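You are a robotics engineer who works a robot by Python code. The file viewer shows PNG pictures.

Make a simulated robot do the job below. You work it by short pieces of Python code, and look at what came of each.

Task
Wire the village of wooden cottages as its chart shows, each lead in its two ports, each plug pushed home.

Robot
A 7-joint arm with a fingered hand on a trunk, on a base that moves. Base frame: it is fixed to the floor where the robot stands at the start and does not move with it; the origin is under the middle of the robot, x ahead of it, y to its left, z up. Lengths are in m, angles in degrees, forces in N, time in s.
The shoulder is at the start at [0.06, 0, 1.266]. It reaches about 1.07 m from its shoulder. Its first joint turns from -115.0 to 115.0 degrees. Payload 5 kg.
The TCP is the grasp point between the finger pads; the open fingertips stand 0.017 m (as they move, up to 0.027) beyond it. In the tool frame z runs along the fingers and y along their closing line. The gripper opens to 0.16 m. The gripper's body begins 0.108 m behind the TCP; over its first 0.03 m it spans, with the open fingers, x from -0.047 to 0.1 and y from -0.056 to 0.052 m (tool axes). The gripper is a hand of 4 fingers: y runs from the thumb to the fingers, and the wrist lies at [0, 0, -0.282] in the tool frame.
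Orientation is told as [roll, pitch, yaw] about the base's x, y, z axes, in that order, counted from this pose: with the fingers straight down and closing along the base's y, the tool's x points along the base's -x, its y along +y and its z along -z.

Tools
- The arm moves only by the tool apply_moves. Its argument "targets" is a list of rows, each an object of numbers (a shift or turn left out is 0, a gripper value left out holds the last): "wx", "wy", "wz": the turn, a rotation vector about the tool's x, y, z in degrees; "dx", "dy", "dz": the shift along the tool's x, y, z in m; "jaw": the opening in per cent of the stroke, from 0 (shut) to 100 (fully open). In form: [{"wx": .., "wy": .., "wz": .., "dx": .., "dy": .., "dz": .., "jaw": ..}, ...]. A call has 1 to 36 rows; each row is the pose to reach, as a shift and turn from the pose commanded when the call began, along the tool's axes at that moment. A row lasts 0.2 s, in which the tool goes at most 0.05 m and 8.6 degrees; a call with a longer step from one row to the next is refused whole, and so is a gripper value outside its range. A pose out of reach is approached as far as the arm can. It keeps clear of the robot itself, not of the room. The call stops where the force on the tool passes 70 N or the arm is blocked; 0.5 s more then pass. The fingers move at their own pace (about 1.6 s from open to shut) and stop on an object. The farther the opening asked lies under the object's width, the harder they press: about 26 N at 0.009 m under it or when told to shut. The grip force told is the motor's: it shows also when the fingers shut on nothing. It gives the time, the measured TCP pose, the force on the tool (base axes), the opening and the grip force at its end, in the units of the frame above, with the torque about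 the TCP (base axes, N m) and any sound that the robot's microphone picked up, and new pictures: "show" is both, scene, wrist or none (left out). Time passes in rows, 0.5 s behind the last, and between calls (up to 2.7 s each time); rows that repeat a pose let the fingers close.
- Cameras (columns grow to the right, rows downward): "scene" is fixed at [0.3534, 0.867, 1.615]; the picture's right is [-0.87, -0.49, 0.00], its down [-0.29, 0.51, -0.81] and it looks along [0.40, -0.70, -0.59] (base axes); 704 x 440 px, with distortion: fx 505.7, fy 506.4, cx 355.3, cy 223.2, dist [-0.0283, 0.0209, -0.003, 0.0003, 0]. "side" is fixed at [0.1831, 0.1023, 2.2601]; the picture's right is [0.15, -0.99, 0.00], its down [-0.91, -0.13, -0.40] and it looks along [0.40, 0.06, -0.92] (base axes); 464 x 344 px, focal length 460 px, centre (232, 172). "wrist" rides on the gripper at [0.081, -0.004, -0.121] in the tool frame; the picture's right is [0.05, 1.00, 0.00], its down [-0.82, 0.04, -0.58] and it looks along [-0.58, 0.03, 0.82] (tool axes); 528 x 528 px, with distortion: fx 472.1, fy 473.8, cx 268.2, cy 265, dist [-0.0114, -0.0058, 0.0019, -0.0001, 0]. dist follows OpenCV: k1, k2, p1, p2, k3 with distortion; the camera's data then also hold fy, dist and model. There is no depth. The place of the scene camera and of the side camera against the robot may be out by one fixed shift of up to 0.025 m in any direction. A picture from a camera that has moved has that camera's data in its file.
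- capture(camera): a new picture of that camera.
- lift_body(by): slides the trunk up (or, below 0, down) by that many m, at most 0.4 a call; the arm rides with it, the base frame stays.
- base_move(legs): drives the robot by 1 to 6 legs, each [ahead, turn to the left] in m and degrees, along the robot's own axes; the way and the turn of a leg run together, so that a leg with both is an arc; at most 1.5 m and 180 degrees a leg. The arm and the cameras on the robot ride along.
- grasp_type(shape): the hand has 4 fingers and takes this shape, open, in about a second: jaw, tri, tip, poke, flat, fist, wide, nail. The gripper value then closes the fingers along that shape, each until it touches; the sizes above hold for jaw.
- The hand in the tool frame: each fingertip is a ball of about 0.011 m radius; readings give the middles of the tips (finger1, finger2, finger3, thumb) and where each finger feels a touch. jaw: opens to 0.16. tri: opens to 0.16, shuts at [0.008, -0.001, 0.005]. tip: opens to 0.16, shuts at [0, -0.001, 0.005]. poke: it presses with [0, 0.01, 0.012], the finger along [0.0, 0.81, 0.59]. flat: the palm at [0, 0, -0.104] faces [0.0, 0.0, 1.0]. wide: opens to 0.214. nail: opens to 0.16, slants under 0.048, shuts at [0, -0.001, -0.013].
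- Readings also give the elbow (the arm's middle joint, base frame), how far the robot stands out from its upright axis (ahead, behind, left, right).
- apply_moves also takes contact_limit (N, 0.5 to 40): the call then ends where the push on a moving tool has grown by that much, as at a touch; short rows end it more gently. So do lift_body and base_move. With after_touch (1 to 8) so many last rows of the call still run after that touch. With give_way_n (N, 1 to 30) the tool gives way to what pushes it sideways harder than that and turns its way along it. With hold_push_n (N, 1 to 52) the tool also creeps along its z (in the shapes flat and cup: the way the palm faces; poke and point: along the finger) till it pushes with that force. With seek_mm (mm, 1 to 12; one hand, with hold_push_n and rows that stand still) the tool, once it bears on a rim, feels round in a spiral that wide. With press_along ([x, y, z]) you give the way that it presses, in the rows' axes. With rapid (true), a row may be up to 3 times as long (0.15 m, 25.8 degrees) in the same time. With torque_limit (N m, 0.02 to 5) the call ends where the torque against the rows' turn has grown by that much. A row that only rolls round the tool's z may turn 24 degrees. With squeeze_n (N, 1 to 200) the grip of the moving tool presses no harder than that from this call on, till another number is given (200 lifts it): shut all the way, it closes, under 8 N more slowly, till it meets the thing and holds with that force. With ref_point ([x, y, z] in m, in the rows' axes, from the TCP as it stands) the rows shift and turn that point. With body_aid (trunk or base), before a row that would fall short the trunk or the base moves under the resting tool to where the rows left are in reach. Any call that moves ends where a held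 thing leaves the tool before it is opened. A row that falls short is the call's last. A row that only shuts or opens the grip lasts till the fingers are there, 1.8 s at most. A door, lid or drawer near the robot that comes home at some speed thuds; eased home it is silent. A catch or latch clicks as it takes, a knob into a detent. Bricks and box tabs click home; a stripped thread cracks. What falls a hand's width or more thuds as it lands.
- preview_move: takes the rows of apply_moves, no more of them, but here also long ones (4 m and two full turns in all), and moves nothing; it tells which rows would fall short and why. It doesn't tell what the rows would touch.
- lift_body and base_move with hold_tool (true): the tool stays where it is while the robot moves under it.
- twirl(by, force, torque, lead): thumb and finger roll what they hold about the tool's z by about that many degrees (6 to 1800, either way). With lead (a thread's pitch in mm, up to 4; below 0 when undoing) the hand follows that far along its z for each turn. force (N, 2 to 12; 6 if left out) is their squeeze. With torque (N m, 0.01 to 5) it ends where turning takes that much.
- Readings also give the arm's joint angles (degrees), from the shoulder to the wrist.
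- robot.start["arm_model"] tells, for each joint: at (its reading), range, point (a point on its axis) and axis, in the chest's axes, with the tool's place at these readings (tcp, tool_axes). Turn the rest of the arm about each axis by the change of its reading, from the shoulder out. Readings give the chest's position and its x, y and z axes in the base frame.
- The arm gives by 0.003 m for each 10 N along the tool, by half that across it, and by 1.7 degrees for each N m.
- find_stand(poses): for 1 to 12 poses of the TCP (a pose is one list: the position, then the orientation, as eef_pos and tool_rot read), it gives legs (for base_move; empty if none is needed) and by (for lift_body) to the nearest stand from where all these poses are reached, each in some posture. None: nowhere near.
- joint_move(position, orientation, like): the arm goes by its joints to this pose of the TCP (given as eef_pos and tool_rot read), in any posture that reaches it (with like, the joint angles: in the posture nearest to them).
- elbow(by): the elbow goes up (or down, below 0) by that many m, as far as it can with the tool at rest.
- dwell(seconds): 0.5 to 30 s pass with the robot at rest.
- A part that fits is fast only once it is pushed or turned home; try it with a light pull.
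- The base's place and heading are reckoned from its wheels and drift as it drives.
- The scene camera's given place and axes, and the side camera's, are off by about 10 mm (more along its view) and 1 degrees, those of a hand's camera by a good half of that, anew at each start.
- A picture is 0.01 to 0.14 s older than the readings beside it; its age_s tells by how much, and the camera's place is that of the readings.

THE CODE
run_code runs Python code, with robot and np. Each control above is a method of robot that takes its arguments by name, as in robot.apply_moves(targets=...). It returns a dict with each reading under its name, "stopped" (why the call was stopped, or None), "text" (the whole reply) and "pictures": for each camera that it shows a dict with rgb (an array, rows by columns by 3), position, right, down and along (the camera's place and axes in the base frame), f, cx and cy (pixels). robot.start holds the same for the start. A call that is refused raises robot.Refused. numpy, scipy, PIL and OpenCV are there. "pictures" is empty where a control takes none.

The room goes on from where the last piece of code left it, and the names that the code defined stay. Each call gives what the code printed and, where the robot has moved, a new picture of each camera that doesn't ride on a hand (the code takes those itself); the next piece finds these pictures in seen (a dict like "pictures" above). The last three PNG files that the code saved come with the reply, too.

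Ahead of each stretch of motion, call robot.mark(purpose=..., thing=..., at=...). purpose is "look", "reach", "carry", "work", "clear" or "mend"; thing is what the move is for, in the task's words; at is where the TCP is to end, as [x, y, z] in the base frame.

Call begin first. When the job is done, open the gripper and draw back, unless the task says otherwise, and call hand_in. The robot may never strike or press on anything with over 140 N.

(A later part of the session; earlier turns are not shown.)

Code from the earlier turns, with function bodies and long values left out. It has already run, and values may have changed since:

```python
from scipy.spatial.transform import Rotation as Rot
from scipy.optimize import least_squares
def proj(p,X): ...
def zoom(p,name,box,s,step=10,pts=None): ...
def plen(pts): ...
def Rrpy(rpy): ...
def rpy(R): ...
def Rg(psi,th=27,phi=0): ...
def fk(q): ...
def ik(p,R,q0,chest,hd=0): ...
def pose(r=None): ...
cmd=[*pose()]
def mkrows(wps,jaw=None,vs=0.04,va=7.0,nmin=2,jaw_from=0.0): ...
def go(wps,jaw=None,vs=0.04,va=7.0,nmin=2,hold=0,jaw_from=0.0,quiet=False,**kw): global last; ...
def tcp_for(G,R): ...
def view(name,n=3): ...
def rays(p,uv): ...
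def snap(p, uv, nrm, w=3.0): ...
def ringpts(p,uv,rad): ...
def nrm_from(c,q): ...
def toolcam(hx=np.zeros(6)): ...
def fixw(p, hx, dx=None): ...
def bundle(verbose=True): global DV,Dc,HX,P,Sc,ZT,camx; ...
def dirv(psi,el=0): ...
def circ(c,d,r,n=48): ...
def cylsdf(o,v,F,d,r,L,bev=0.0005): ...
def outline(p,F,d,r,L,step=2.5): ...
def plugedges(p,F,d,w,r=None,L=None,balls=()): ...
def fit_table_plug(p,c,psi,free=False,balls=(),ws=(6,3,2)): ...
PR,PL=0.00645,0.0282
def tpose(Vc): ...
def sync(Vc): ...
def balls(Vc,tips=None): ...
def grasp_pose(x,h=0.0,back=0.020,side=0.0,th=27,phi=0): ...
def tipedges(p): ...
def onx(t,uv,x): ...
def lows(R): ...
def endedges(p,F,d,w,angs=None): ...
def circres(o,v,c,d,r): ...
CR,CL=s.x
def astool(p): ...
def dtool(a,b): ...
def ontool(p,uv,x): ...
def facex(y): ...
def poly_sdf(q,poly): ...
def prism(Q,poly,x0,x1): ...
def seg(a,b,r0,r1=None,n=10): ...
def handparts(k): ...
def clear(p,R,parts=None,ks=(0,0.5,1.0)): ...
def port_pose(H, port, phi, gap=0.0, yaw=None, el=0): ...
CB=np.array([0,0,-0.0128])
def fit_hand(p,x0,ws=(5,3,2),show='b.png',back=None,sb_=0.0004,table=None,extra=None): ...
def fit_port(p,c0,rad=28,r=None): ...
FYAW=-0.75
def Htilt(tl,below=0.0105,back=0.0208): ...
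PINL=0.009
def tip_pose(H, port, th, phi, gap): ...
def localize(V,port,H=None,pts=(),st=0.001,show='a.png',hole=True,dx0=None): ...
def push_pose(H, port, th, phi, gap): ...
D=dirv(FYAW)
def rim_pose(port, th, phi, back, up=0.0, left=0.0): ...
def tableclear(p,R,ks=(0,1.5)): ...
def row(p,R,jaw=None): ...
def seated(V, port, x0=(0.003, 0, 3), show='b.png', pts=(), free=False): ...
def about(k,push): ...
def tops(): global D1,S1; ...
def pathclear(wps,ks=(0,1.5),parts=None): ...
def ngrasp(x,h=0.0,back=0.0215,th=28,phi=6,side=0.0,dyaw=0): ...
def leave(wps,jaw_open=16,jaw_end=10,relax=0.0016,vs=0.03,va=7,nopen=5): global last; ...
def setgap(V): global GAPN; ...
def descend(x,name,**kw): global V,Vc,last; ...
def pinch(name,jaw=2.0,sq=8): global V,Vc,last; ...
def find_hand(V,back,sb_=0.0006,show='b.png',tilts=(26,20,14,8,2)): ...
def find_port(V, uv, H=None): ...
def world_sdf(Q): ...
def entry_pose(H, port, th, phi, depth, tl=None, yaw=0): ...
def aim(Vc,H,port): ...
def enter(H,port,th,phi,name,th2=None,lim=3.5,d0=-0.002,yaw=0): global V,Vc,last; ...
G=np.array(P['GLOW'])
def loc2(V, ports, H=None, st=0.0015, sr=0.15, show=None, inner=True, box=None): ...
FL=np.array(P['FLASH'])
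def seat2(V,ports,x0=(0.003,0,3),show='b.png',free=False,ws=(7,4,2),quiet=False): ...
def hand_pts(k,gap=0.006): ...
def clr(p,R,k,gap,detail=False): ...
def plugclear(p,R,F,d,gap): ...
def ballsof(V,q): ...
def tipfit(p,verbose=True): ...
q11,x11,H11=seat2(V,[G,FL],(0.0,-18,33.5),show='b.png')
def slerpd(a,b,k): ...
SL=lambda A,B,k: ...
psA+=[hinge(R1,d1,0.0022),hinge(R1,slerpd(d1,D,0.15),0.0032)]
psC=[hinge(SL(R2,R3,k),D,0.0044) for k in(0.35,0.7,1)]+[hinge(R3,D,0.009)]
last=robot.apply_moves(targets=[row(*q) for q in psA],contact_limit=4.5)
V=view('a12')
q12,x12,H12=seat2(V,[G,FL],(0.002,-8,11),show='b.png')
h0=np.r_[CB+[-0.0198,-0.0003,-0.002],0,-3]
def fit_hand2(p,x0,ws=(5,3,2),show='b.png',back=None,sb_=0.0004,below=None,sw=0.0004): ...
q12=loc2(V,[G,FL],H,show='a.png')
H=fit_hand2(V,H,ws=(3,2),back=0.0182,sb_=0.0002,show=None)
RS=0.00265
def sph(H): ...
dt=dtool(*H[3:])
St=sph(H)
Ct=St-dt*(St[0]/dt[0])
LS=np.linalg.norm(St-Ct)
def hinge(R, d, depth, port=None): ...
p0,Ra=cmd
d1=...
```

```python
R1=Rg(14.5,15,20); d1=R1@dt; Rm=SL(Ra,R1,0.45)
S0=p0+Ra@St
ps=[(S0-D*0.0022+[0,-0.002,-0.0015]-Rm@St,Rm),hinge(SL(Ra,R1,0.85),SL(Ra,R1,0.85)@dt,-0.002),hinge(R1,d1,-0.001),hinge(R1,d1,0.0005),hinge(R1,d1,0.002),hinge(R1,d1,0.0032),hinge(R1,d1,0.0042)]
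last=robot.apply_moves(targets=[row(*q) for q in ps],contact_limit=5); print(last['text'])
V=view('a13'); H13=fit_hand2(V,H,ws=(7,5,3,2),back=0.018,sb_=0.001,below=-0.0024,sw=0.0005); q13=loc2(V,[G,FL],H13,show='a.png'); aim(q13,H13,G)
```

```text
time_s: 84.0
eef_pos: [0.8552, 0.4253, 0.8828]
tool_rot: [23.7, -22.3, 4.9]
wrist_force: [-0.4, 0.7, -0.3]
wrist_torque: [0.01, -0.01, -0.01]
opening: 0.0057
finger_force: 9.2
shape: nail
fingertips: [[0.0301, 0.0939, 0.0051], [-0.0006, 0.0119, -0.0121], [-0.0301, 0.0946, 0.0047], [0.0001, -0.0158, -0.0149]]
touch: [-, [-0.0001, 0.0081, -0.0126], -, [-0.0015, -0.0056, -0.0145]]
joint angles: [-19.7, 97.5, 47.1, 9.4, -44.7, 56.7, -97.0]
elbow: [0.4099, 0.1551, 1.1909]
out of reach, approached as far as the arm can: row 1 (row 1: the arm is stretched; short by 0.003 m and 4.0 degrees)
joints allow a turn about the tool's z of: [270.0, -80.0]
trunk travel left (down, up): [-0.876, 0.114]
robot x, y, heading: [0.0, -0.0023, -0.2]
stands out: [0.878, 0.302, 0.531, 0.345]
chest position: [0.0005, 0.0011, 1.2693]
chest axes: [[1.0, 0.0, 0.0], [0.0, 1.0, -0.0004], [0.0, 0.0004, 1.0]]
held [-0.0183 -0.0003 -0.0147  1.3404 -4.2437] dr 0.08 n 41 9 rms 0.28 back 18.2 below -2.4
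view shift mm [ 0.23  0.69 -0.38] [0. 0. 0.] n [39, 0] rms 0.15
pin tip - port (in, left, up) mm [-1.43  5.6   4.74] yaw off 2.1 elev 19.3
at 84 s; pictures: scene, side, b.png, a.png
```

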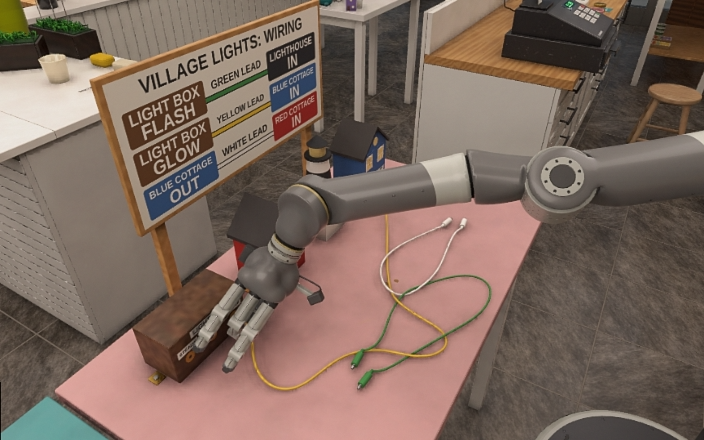

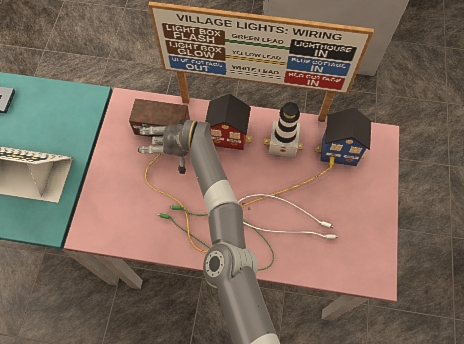

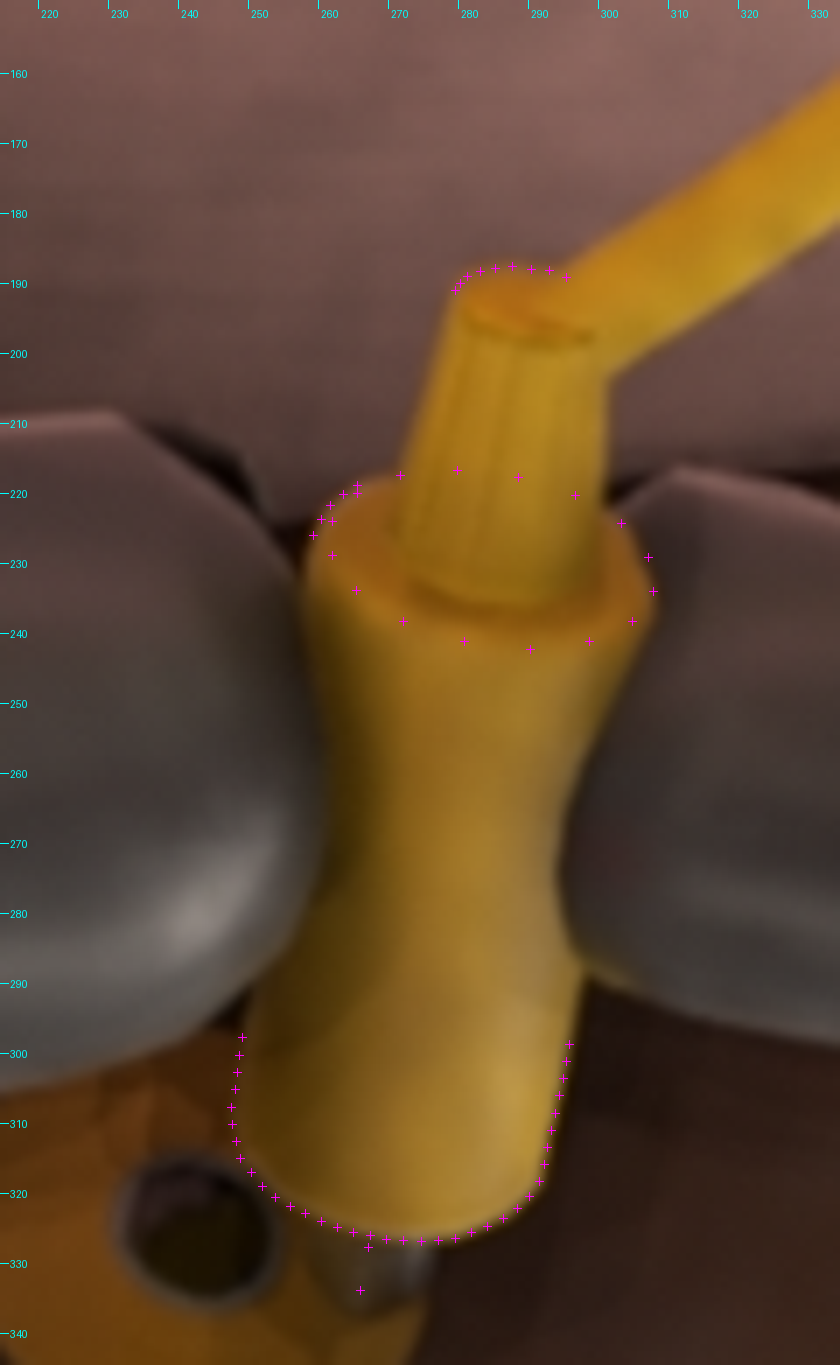

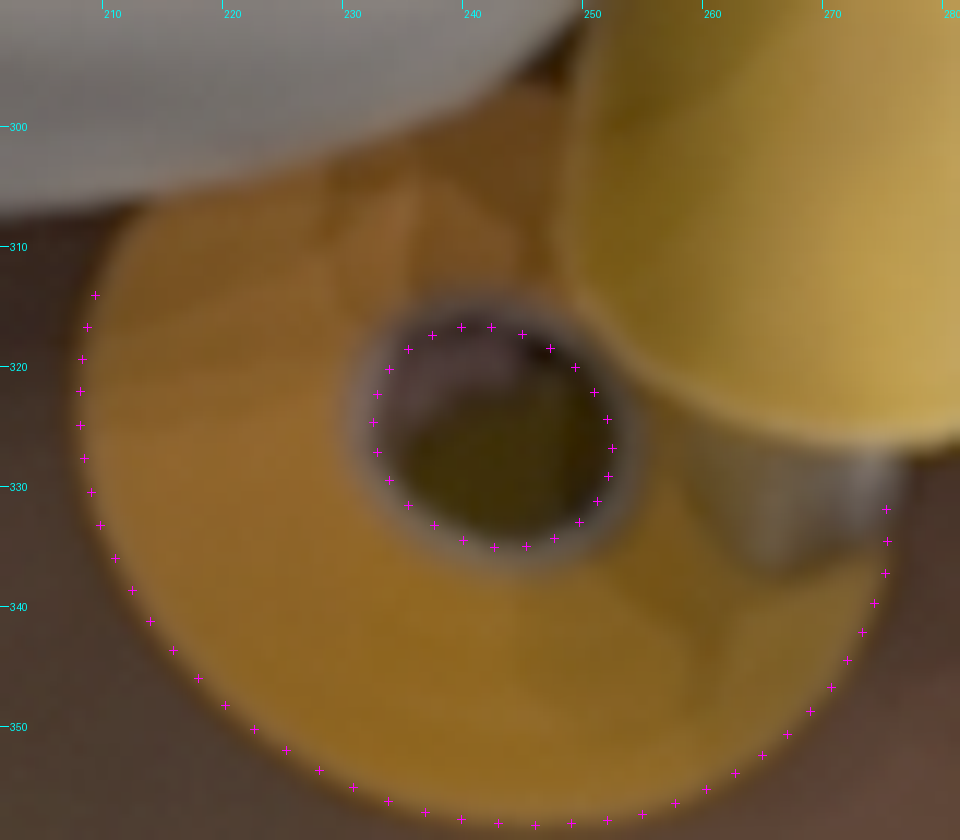

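```python
H=H13; dt=dtool(*H[3:]); St=sph(H); Ct=St-dt*(St[0]/dt[0]); LS=np.linalg.norm(St-Ct)
sync(q13); p0,Ra=cmd
R1=Rg(15,26,22); d1=R1@dt; print('slant',np.degrees(np.arccos(d1@D)).round(1),clr(*hinge(R1,d1,0.0035),1.5,0.0095,True))
ps=[hinge(R1,d1,-0.0025)]
print(robot.preview_move(targets=[row(*hinge(R1,d1,-0.0025)),row(*hinge(R1,d1,0.0045))])['text'])
last=robot.apply_moves(targets=[row(*hinge(R1,d1,-0.0022)),row(*hinge(R1,d1,-0.0012))],contact_limit=3); print(last['text'])
V=view('a14'); H14=fit_hand2(V,H,ws=(7,5,3,2),back=0.018,sb_=0.001,below=-0.0024,sw=0.0005); q14=loc2(V,[G,FL],H14,show='a.png'); aim(q14,H14,G)
p,R=tpose(q14); print('round end - port',(p+R@sph(H14)-G)*1000)
```

```text
slant 21.1 [('f3-box', 0.5), ('th-box', 1.2), ('palm-redroof', 6.4), ('th-table', 8.1)]
every row is in reach
fingertips at the last pose, as now bent (base frame): [[0.814, 0.504, 0.897], [0.855, 0.426, 0.893], [0.868, 0.509, 0.923], [0.86, 0.399, 0.885]]
time_s: 85.0
eef_pos: [0.8561, 0.4199, 0.8776]
tool_rot: [24.3, -23.9, 4.5]
wrist_force: [0.3, -0.3, -0.4]
wrist_torque: [0.04, 0.01, 0.0]
opening: 0.0057
finger_force: 8.7
shape: nail
fingertips: [[0.0301, 0.0939, 0.0051], [-0.0006, 0.0119, -0.0121], [-0.0301, 0.0946, 0.0047], [0.0001, -0.0158, -0.0149]]
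touch: [-, [-0.0008, 0.0075, -0.0132], -, [-0.0013, -0.0064, -0.0142]]
joint angles: [-12.6, 91.9, 46.9, 27.5, -46.2, 45.3, -87.9]
elbow: [0.4282, 0.111, 1.2244]
joints allow a turn about the tool's z of: [270.0, -80.0]
trunk travel left (down, up): [-0.876, 0.114]
robot x, y, heading: [0.0, -0.0023, -0.2]
stands out: [0.879, 0.302, 0.524, 0.345]
chest position: [-0.0004, -0.0007, 1.2639]
chest axes: [[1.0, 0.0001, -0.0001], [-0.0001, 1.0, 0.0002], [0.0001, -0.0002, 1.0]]
held [-0.0182 -0.0002 -0.0147  1.6301 -4.0799] dr 0.07 n 42 9 rms 0.25 back 18.1 below -2.4
view shift mm [1.23 0.61 0.24] [ 0.  0. -0.] n [52, 0] rms 0.1
pin tip - port (in, left, up) mm [-0.98 -0.29  0.83] yaw off 2.0 elev 20.8
round end - port [-3.4589 -0.333  -0.1096]
at 85 s; pictures: scene, side, b.png, a.png
```

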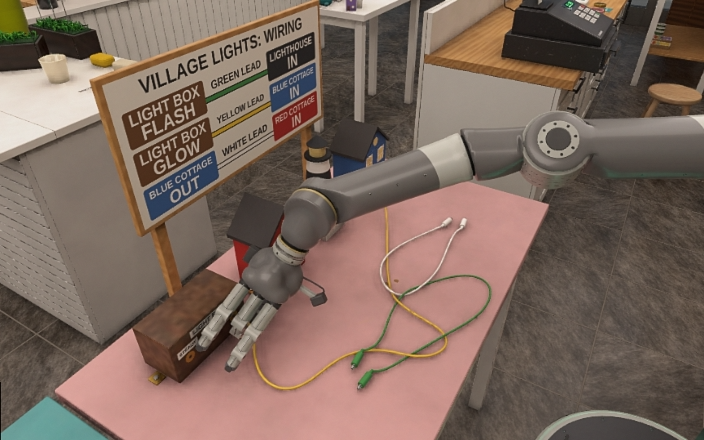

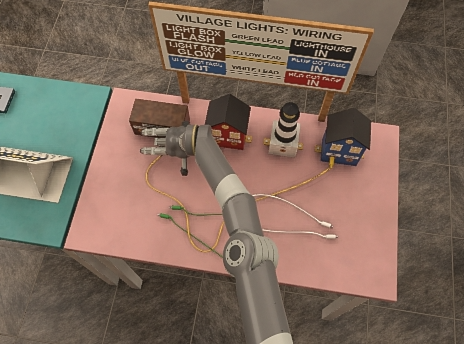

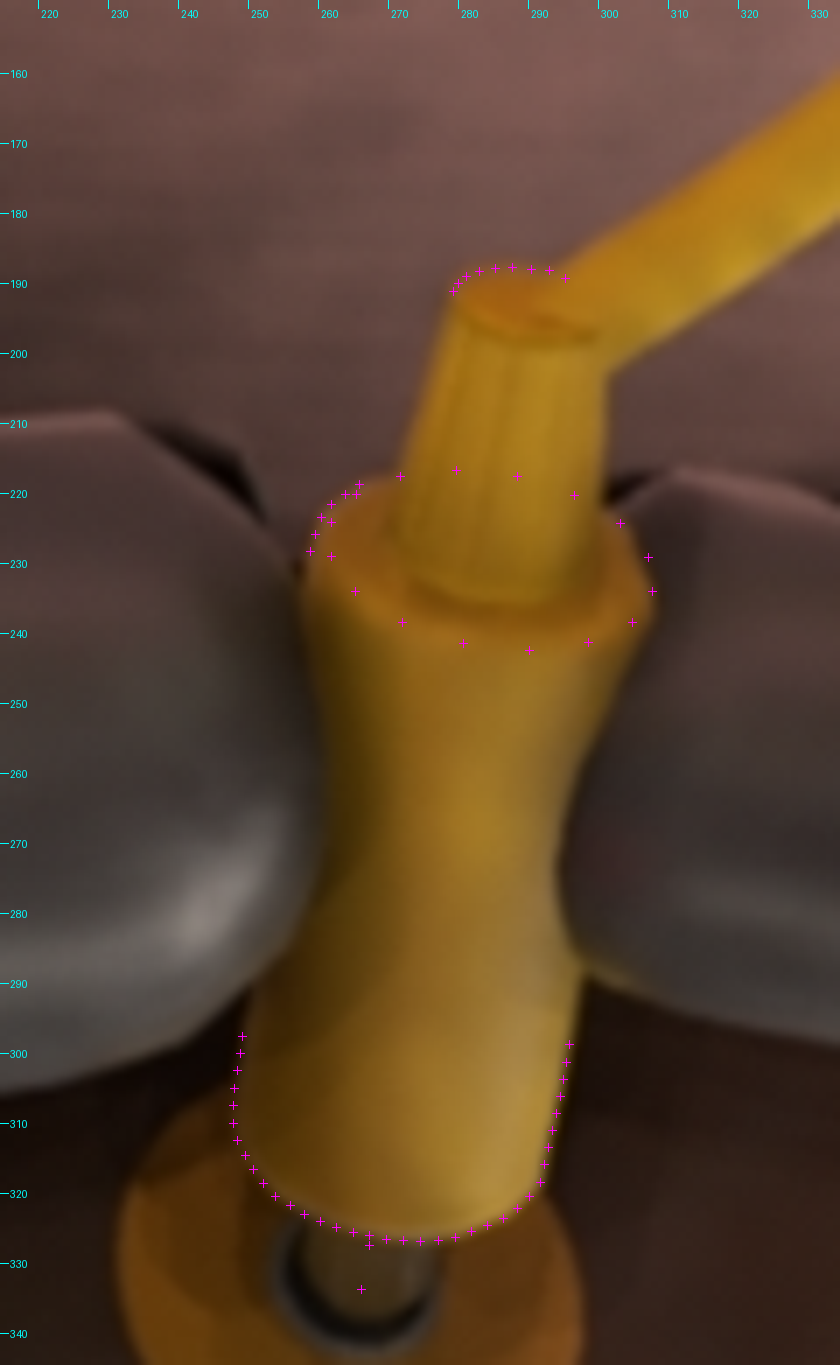

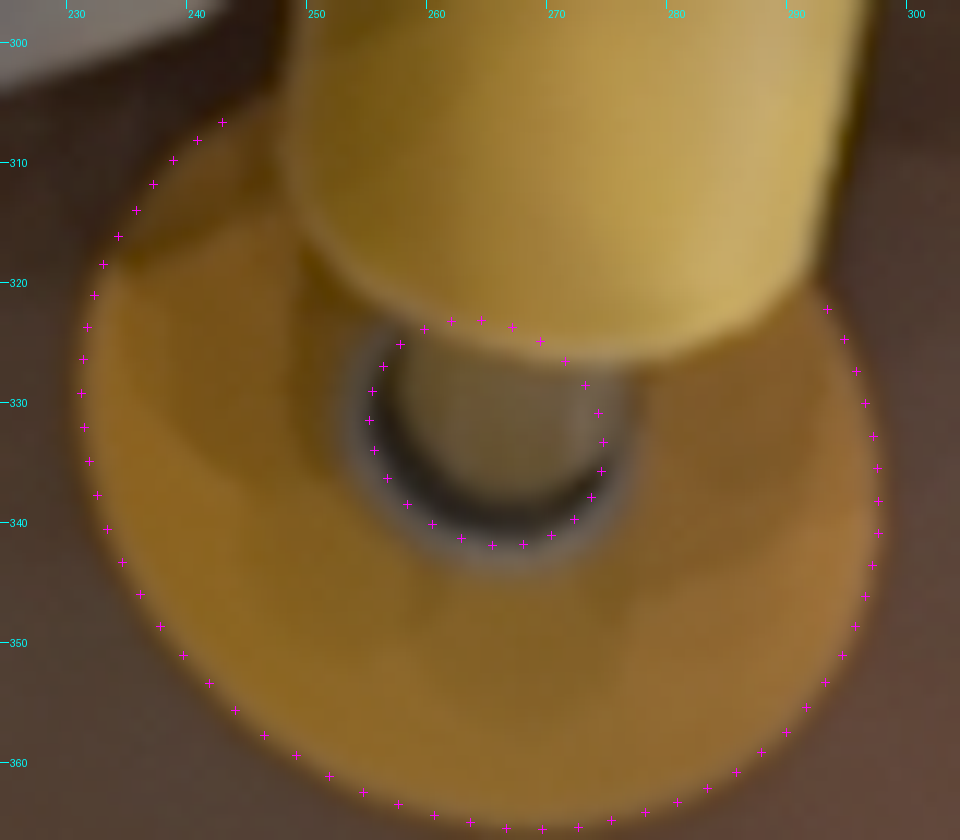

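```python
H=H14; dt=dtool(*H[3:]); St=sph(H); Ct=St-dt*(St[0]/dt[0]); LS=np.linalg.norm(St-Ct); sync(q14)
R1=cmd[1]; d1=R1@dt
ps=[hinge(R1,d1,0.0005),hinge(R1,d1,0.002),hinge(R1,slerpd(d1,D,0.06),0.0033),hinge(R1,slerpd(d1,D,0.15),0.0045)]
last=robot.apply_moves(targets=[row(*q) for q in ps],contact_limit=5.5); print(last['text'])
V=view('a15'); H15=fit_hand2(V,H,ws=(7,5,3,2),back=0.018,sb_=0.001,below=-0.0024,sw=0.0005); q15=loc2(V,[G,FL],H15,show='a.png'); aim(q15,H15,G)
seat2(V,[G,FL],(0.003,2,18),show=None);
```

```text
time_s: 86.2
eef_pos: [0.8585, 0.4213, 0.8778]
tool_rot: [24.3, -23.8, 4.6]
wrist_force: [-3.6, -0.8, -1.4]
wrist_torque: [0.02, -0.07, -0.03]
opening: 0.0056
finger_force: 9.5
shape: nail
fingertips: [[0.0301, 0.0939, 0.0051], [-0.0006, 0.0119, -0.0121], [-0.0301, 0.0946, 0.0047], [0.0001, -0.0158, -0.0149]]
touch: [-, [0.0001, 0.0077, -0.013], -, [-0.0007, -0.0065, -0.0134]]
joint angles: [-14.0, 93.4, 47.4, 23.3, -45.8, 47.6, -90.5]
elbow: [0.4268, 0.1207, 1.2169]
joints allow a turn about the tool's z of: [270.0, -80.0]
trunk travel left (down, up): [-0.876, 0.114]
robot x, y, heading: [-0.0001, -0.0023, -0.2]
stands out: [0.882, 0.302, 0.525, 0.345]
chest position: [-0.0007, -0.0002, 1.2639]
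chest axes: [[1.0, 0.0001, 0.0001], [-0.0001, 1.0, -0.0003], [-0.0001, 0.0003, 1.0]]
held [-0.0178 -0.0007 -0.0146  1.8896 -5.5153] dr 0.07 n 48 9 rms 0.28 back 17.7 below -2.4
view shift mm [-1.02  0.62  0.01] [-0.   -0.   -0.01] n [52, 0] rms 0.14
pin tip - port (in, left, up) mm [ 1.63  0.12 -0.29] yaw off 0.9 elev 19.8
view shift mm [-1.02  0.62  0.01] [-0.   -0.   -0.01] n [52, 0] rms 0.14
pin in mm 1.36 yaw 1.2 elev 19.9 off [-0. -0.] n 47 9 rms 0.46 pads at [-21.8  -3.1 -13. ] gap 2.1 | in hand tilt 1.8 side -5.2 back 17.5 below -2.7
at 86 s; pictures: scene, side, b.png, a.png
```

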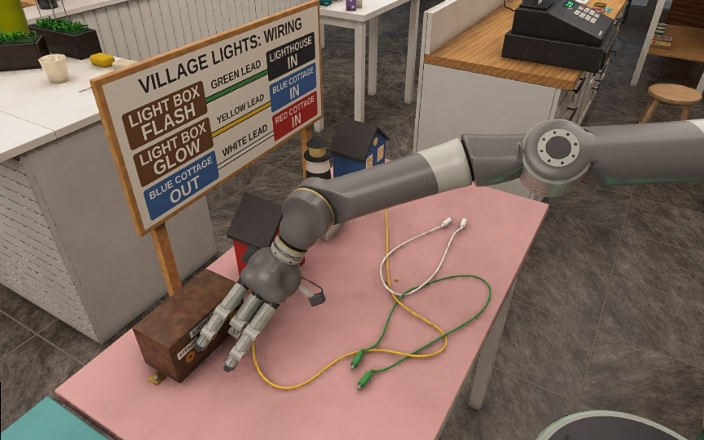

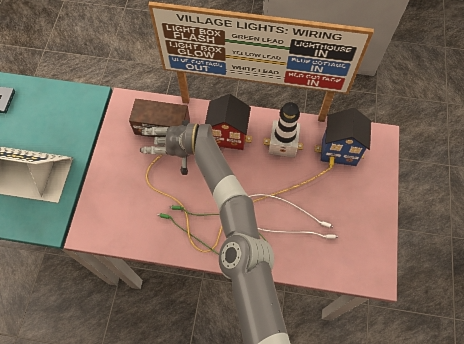

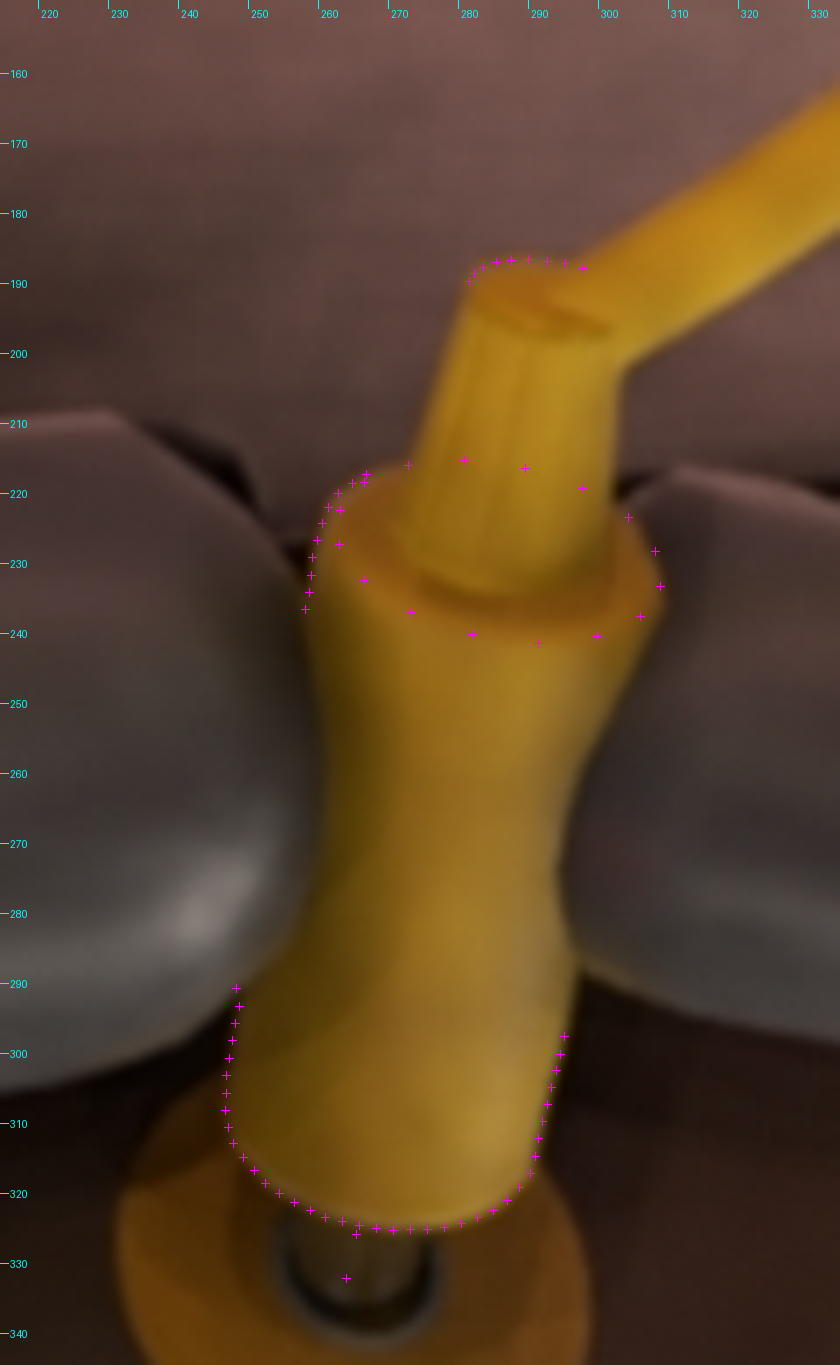

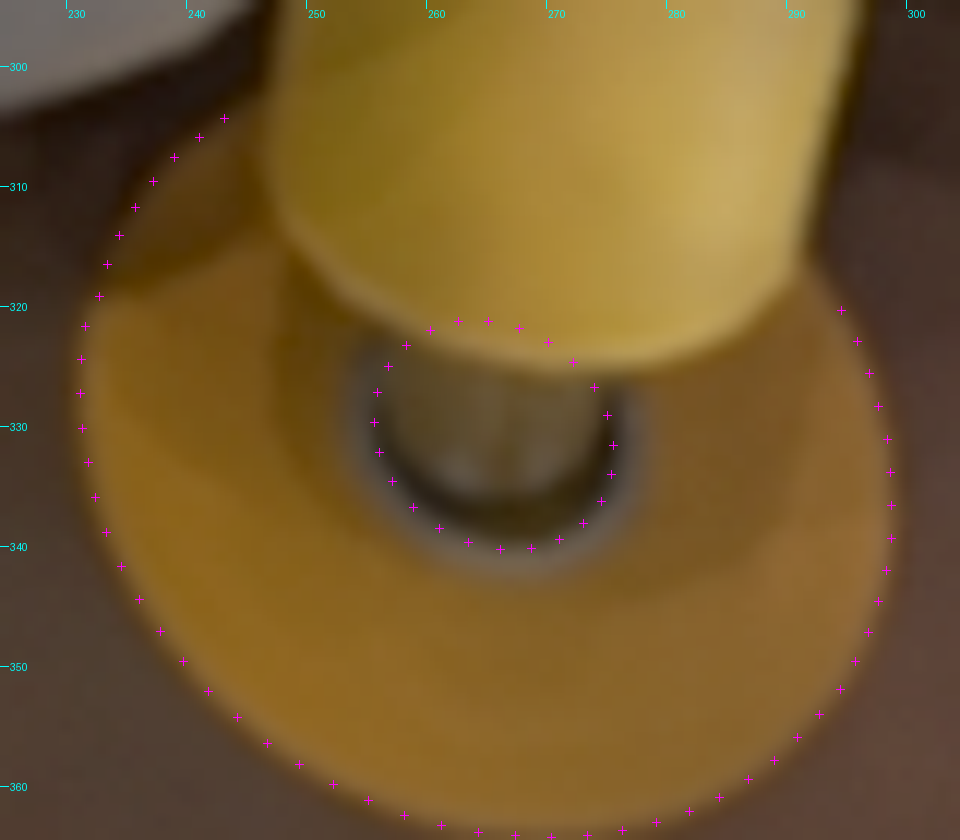

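```python
cmd[:]=ps[-1]; LS-=0.0004
R2=Rg(15,31,26); ks=(0.15,0.35,0.55,0.75,0.9,1.0)
ps=[hinge(SL(R1,R2,k),slerpd(d1,D,0.15+0.9*k),0.0045+0.001*k) for k in ks]
print(clr(*hinge(R2,D,0.003),1.5,0.0095,True))
last=robot.apply_moves(targets=[row(*q) for q in ps],contact_limit=6); print(last['text'])
V=view('a16'); h0=H15.copy(); h0[3]=28; h0[:3]=Ct+dtool(28,h0[4])*0.0177
H16=fit_hand2(V,h0,ws=(9,6,3,2),back=0.0177,sb_=0.001,below=-0.0024,sw=0.0005); q16=loc2(V,[G,FL],H16,show='a.png'); aim(q16,H16,G)
```

```text
[('f3-box', 0.9), ('th-box', 3.2), ('palm-redroof', 8.3), ('th-table', 13.7)]
time_s: 87.7
eef_pos: [0.8587, 0.4219, 0.8867]
tool_rot: [29.4, -27.3, 0.3]
wrist_force: [-4.9, -0.7, -3.2]
wrist_torque: [0.04, -0.04, -0.04]
opening: 0.0051
finger_force: 9.0
shape: nail
fingertips: [[0.0301, 0.0939, 0.0051], [0.0004, 0.0111, -0.0125], [-0.0301, 0.0946, 0.0047], [-0.0001, -0.0173, -0.0137]]
touch: [-, [0.0001, 0.0077, -0.0127], -, [-0.0022, -0.007, -0.0131]]
joint angles: [-7.4, 88.8, 47.4, 39.6, -44.9, 32.4, -80.1]
elbow: [0.4395, 0.0805, 1.2461]
joints allow a turn about the tool's z of: [290.0, -100.0]
trunk travel left (down, up): [-0.876, 0.114]
robot x, y, heading: [0.0, -0.0023, -0.2]
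stands out: [0.883, 0.302, 0.522, 0.345]
chest position: [-0.0003, -0.0004, 1.2639]
chest axes: [[1.0, -0.0001, -0.0001], [0.0001, 1.0, -0.0001], [0.0001, 0.0001, 1.0]]
held [ -0.0161  -0.003   -0.009   20.7655 -10.412 ] dr 0.06 n 31 9 rms 0.54 back 16.6 below -2.1
view shift mm [-0.03  1.3  -0.46] [ 0.  0. -0.] n [38, 0] rms 0.07
pin tip - port (in, left, up) mm [ 2.56  0.45 -0.37] yaw off 2.0 elev 4.3
at 88 s; pictures: scene, side, b.png, a.png
```

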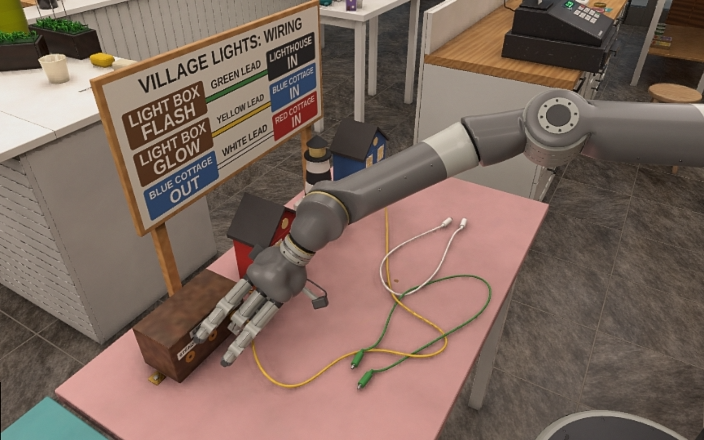

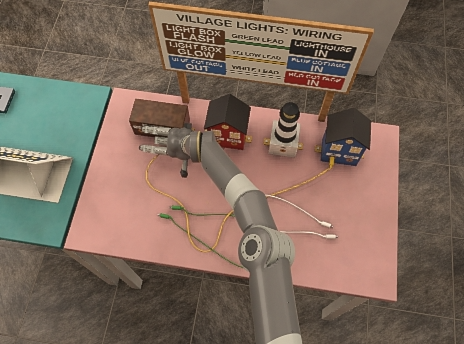

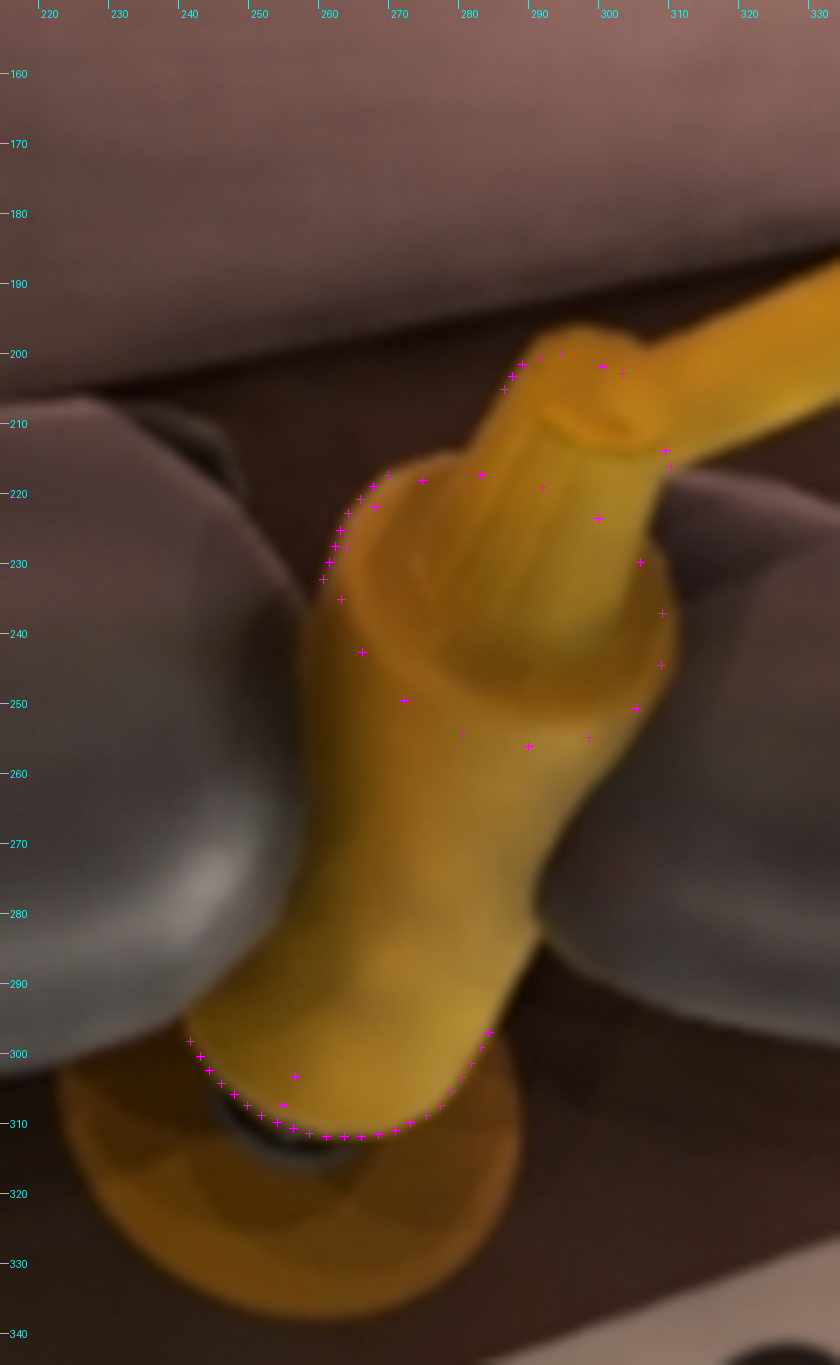

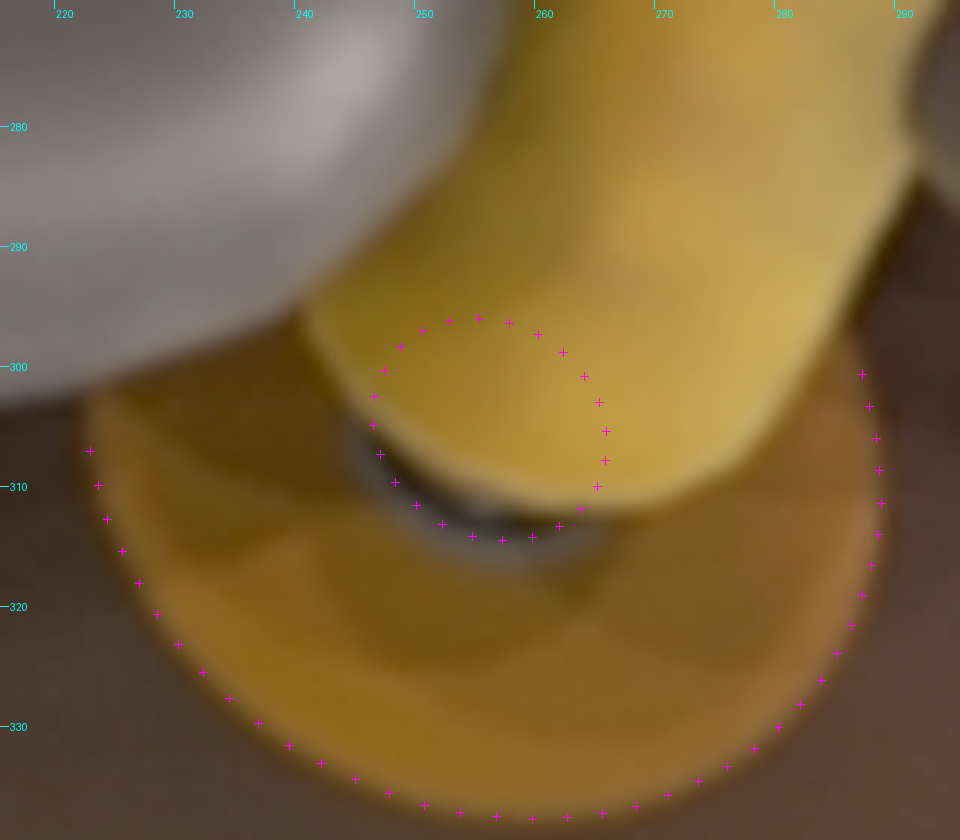

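```python
cmd[:]=ps[-1]
q16,x16,H16=seat2(V,[G,FL],(0.002,2,7),show=None); p,R=tpose(q16); print('actual - commanded',(p-cmd[0])*1000,Rot.from_matrix(R@cmd[1].T).as_rotvec(degrees=True))
def Rrel(roll,tl,side):
    # hand rolled about the port's axis; the axis lies at (tl, side) in the hand
    R=Rg(0,tl,0); R=Rot.from_euler('z',-side,degrees=True).as_matrix()@R
    return (Rot.from_euler('z',FYAW,degrees=True)*Rot.from_euler('x',roll,degrees=True)).as_matrix()@R
dl=cmd[1].T@D; tl0=np.degrees(np.arctan2(dl[2],-dl[0])); sd0=np.degrees(np.arcsin(dl[1])); print(tl0,sd0)
print(min((Rot.from_matrix(Rrel(r_,tl0,sd0)@cmd[1].T).magnitude(),r_) for r_ in np.arange(20,32,0.5)))
LSa=LS-0.0014
for ro,tl,sd in((26,24,-14),(32,24,-14),(38,24,-14),(42,24,-13),(44,24,-9),(44,24,-4),(44,24,0),(45,22,0),(44,26,0)):
    R=Rrel(ro,tl,sd); print(ro,tl,sd,clr(G+D*(0.0025-RS-LSa)-R@Ct,R,1.5,0.0095,True))
for ro,tl,sd in((44,24,0),(44,24,-3),(45,24,-2)):
    R=Rrel(ro,tl,sd); print('home',ro,tl,sd,clr(G+D*(0.009-RS-LSa+0.001)-R@Ct,R,1.5,0.008,True))
```

```text
view shift mm [-0.03  1.3  -0.46] [ 0.  0. -0.] n [38, 0] rms 0.07
pin in mm 2.78 yaw -0.4 elev 6.3 off [0. 0.] n 33 9 rms 0.39 pads at [-22.1  -2.3  -5.6] gap 1.1 | in hand tilt 17.9 side -11.5 back 17.0 below -1.4
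actual - commanded [-2.7766  0.1769 -2.3429] [-0.1928  0.1446  0.0795]
23.952089546476355 -14.120916588725766
(0.0021989395488295938, np.float64(27.0))
26 24 -14 [('f3-box', -0.2), ('th-box', 2.5), ('palm-redroof', 8.3), ('f2-box', 14.0)]
32 24 -14 [('f3-box', -0.2), ('th-box', 2.3), ('palm-redroof', 6.3), ('th-table', 10.1)]
38 24 -14 [('f3-box', 1.1), ('th-box', 2.0), ('th-table', 6.1), ('palm-redroof', 8.3)]
42 24 -13 [('th-box', 2.5), ('f3-box', 3.2), ('th-table', 3.4), ('palm-red', 9.1)]
44 24 -9 [('f3-box', 1.9), ('th-table', 2.0), ('th-box', 5.1), ('palm-red', 11.9)]
44 24 -4 [('f3-box', 0.1), ('th-table', 1.9), ('th-box', 8.3), ('f2-box', 11.4)]
44 24 0 [('f3-box', -1.4), ('th-table', 2.0), ('th-box', 9.6), ('f2-box', 10.4)]
45 22 0 [('f3-box', -1.1), ('th-table', 1.5), ('th-box', 9.6), ('f2-box', 10.5)]
44 26 0 [('f3-box', -0.5), ('th-table', 1.9), ('th-box', 9.6), ('f2-box', 10.3)]
home 44 24 0 [('f3-box', -1.4), ('th-box', 2.1), ('th-table', 2.5), ('f2-box', 2.9)]
home 44 24 -3 [('f3-box', -0.2), ('th-box', 1.2), ('th-table', 2.4), ('f2-box', 3.6)]
home 45 24 -2 [('f3-box', 0.7), ('th-box', 1.5), ('th-table', 1.8), ('f2-box', 3.4)]
at 88 s; pictures: none, as the robot has not moved
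```

```python
pl=((30,24.5,-14),(35,25.5,-14),(40,27,-13),(43.5,28,-10),(44.5,29,-6),(44.5,29,-4))
for ro,tl,sd in pl:
    R=Rrel(ro,tl,sd); print(ro,tl,sd,clr(G+D*(0.0028-RS-LSa)-R@Ct,R,1.5,0.0095,True))
ps=[hinge(Rrel(*a),slerpd(d1,D,1.03),0.0056) for a in pl]
last=robot.apply_moves(targets=[row(*q) for q in ps],contact_limit=8,squeeze_n=12); print(last['text'])
V=view('a17'); q17,x17,H17=seat2(V,[G,FL],(0.003,0,3),show='b.png')
```

```text
30 24.5 -14 [('f3-box', -0.6), ('th-box', 2.1), ('palm-redroof', 7.3), ('th-table', 11.5)]
35 25.5 -14 [('f3-box', -0.5), ('th-box', 2.0), ('th-table', 8.0), ('palm-redroof', 9.4)]
40 27 -13 [('f3-box', 1.9), ('th-box', 2.6), ('th-table', 4.5), ('f2-box', 13.3)]
43.5 28 -10 [('th-table', 2.1), ('f3-box', 3.5), ('th-box', 4.6), ('f2-box', 12.4)]
44.5 29 -6 [('th-table', 1.3), ('f3-box', 3.7), ('th-box', 7.3), ('f2-box', 11.4)]
44.5 29 -4 [('th-table', 1.3), ('f3-box', 3.0), ('th-box', 8.0), ('f2-box', 10.8)]
time_s: 89.2
eef_pos: [0.8609, 0.4263, 0.8909]
tool_rot: [49.5, -22.8, -19.3]
wrist_force: [-3.0, 2.0, -1.4]
wrist_torque: [0.03, -0.06, 0.0]
opening: 0.0043
finger_force: 11.9
shape: nail
fingertips: [[0.0301, 0.0939, 0.0051], [0.0004, 0.0111, -0.0125], [-0.0301, 0.0946, 0.0047], [-0.0008, -0.0161, -0.0142]]
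touch: [-, [0.0006, 0.0069, -0.0132], -, [-0.0004, -0.0058, -0.0147]]
joint angles: [1.1, 91.7, 54.2, 50.9, -34.9, 12.4, -71.3]
elbow: [0.4456, 0.0239, 1.2293]
joints allow a turn about the tool's z of: [320.0, -120.0]
trunk travel left (down, up): [-0.876, 0.114]
robot x, y, heading: [0.0, -0.0023, -0.2]
stands out: [0.9, 0.302, 0.523, 0.345]
chest position: [0.0002, 0.001, 1.2644]
chest axes: [[1.0, 0.0003, 0.0002], [-0.0003, 1.0, -0.0005], [-0.0002, 0.0005, 1.0]]
view shift mm [-0.35  2.04  0.3 ] [-0.15 -0.01 -0.04] n [38, 50] rms 0.5
pin in mm -1.04 yaw 1.7 elev -0.5 off [0. 0.] n 26 8 rms 0.83 pads at [-21.7   2.8  -3.8] gap 4.8 | in hand tilt 30.5 side -3.2 back 11.6 below -5.2
at 89 s; pictures: scene, side, b.png
```

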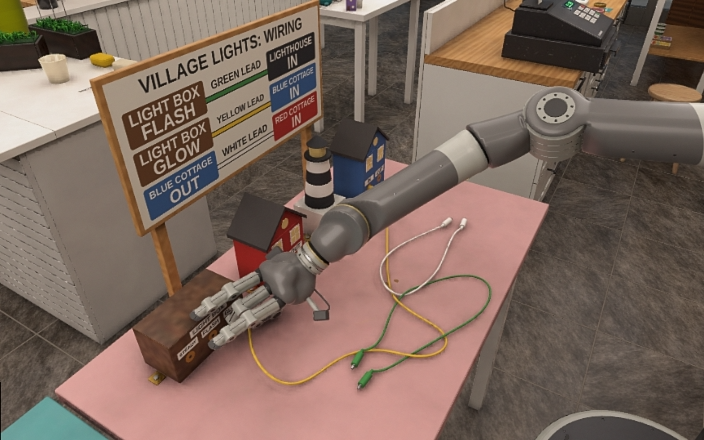

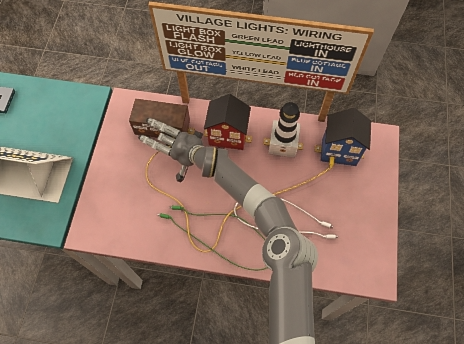

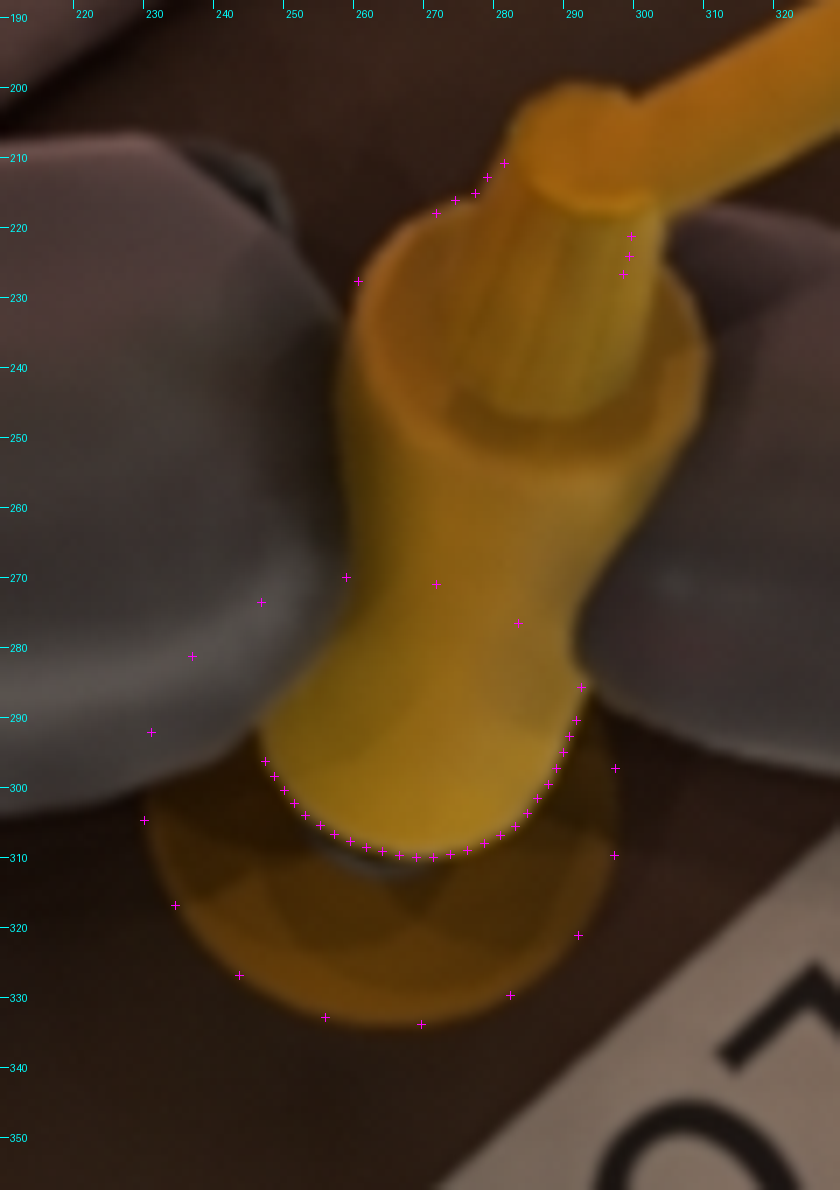

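```python
cmd[:]=ps[-1]
h0=H16.copy(); h0[3]=22; h0[4]=-6; h0[:3]=Ct+dtool(22,-6)*0.0165
H17=fit_hand2(V,h0,ws=(6,4,3,2),back=0.0165,sb_=0.001,below=-0.002,sw=0.0005,show='a.png'); q17=loc2(V,[G,FL],H17); aim(q17,H17,G)
q17,x17,H17b=seat2(V,[G,FL],(0.003,-4,4),show='b.png',ws=(4,3,2)); p,R=tpose(q17); print('actual - commanded',(p-cmd[0])*1000, clr(p,R,1.5,0.009,True))
```

```text
held [-0.0155 -0.0011 -0.0085 22.6548 -6.4012] dr 0.08 n 33 11 rms 0.27 back 16.0 below -2.0
view shift mm [-0.35  2.04  0.3 ] [-0.15 -0.01 -0.04] n [38, 50] rms 0.5
pin tip - port (in, left, up) mm [ 2.88 -0.1  -0.  ] yaw off -6.1 elev 2.8
view shift mm [-0.35  2.04  0.3 ] [-0.15 -0.01 -0.04] n [38, 50] rms 0.5
pin in mm 3.56 yaw -6.4 elev 3.2 off [-0.  0.] n 32 9 rms 0.4 pads at [-21.7   2.8  -3.8] gap 4.8 | in hand tilt 22.1 side -6.3 back 16.7 below -1.6
actual - commanded [-1.7185  2.7264 -1.1317] [('th-table', 0.5), ('f3-box', 2.3), ('th-box', 8.3), ('f2-box', 11.2)]
at 89 s; pictures: a.png, b.png
```

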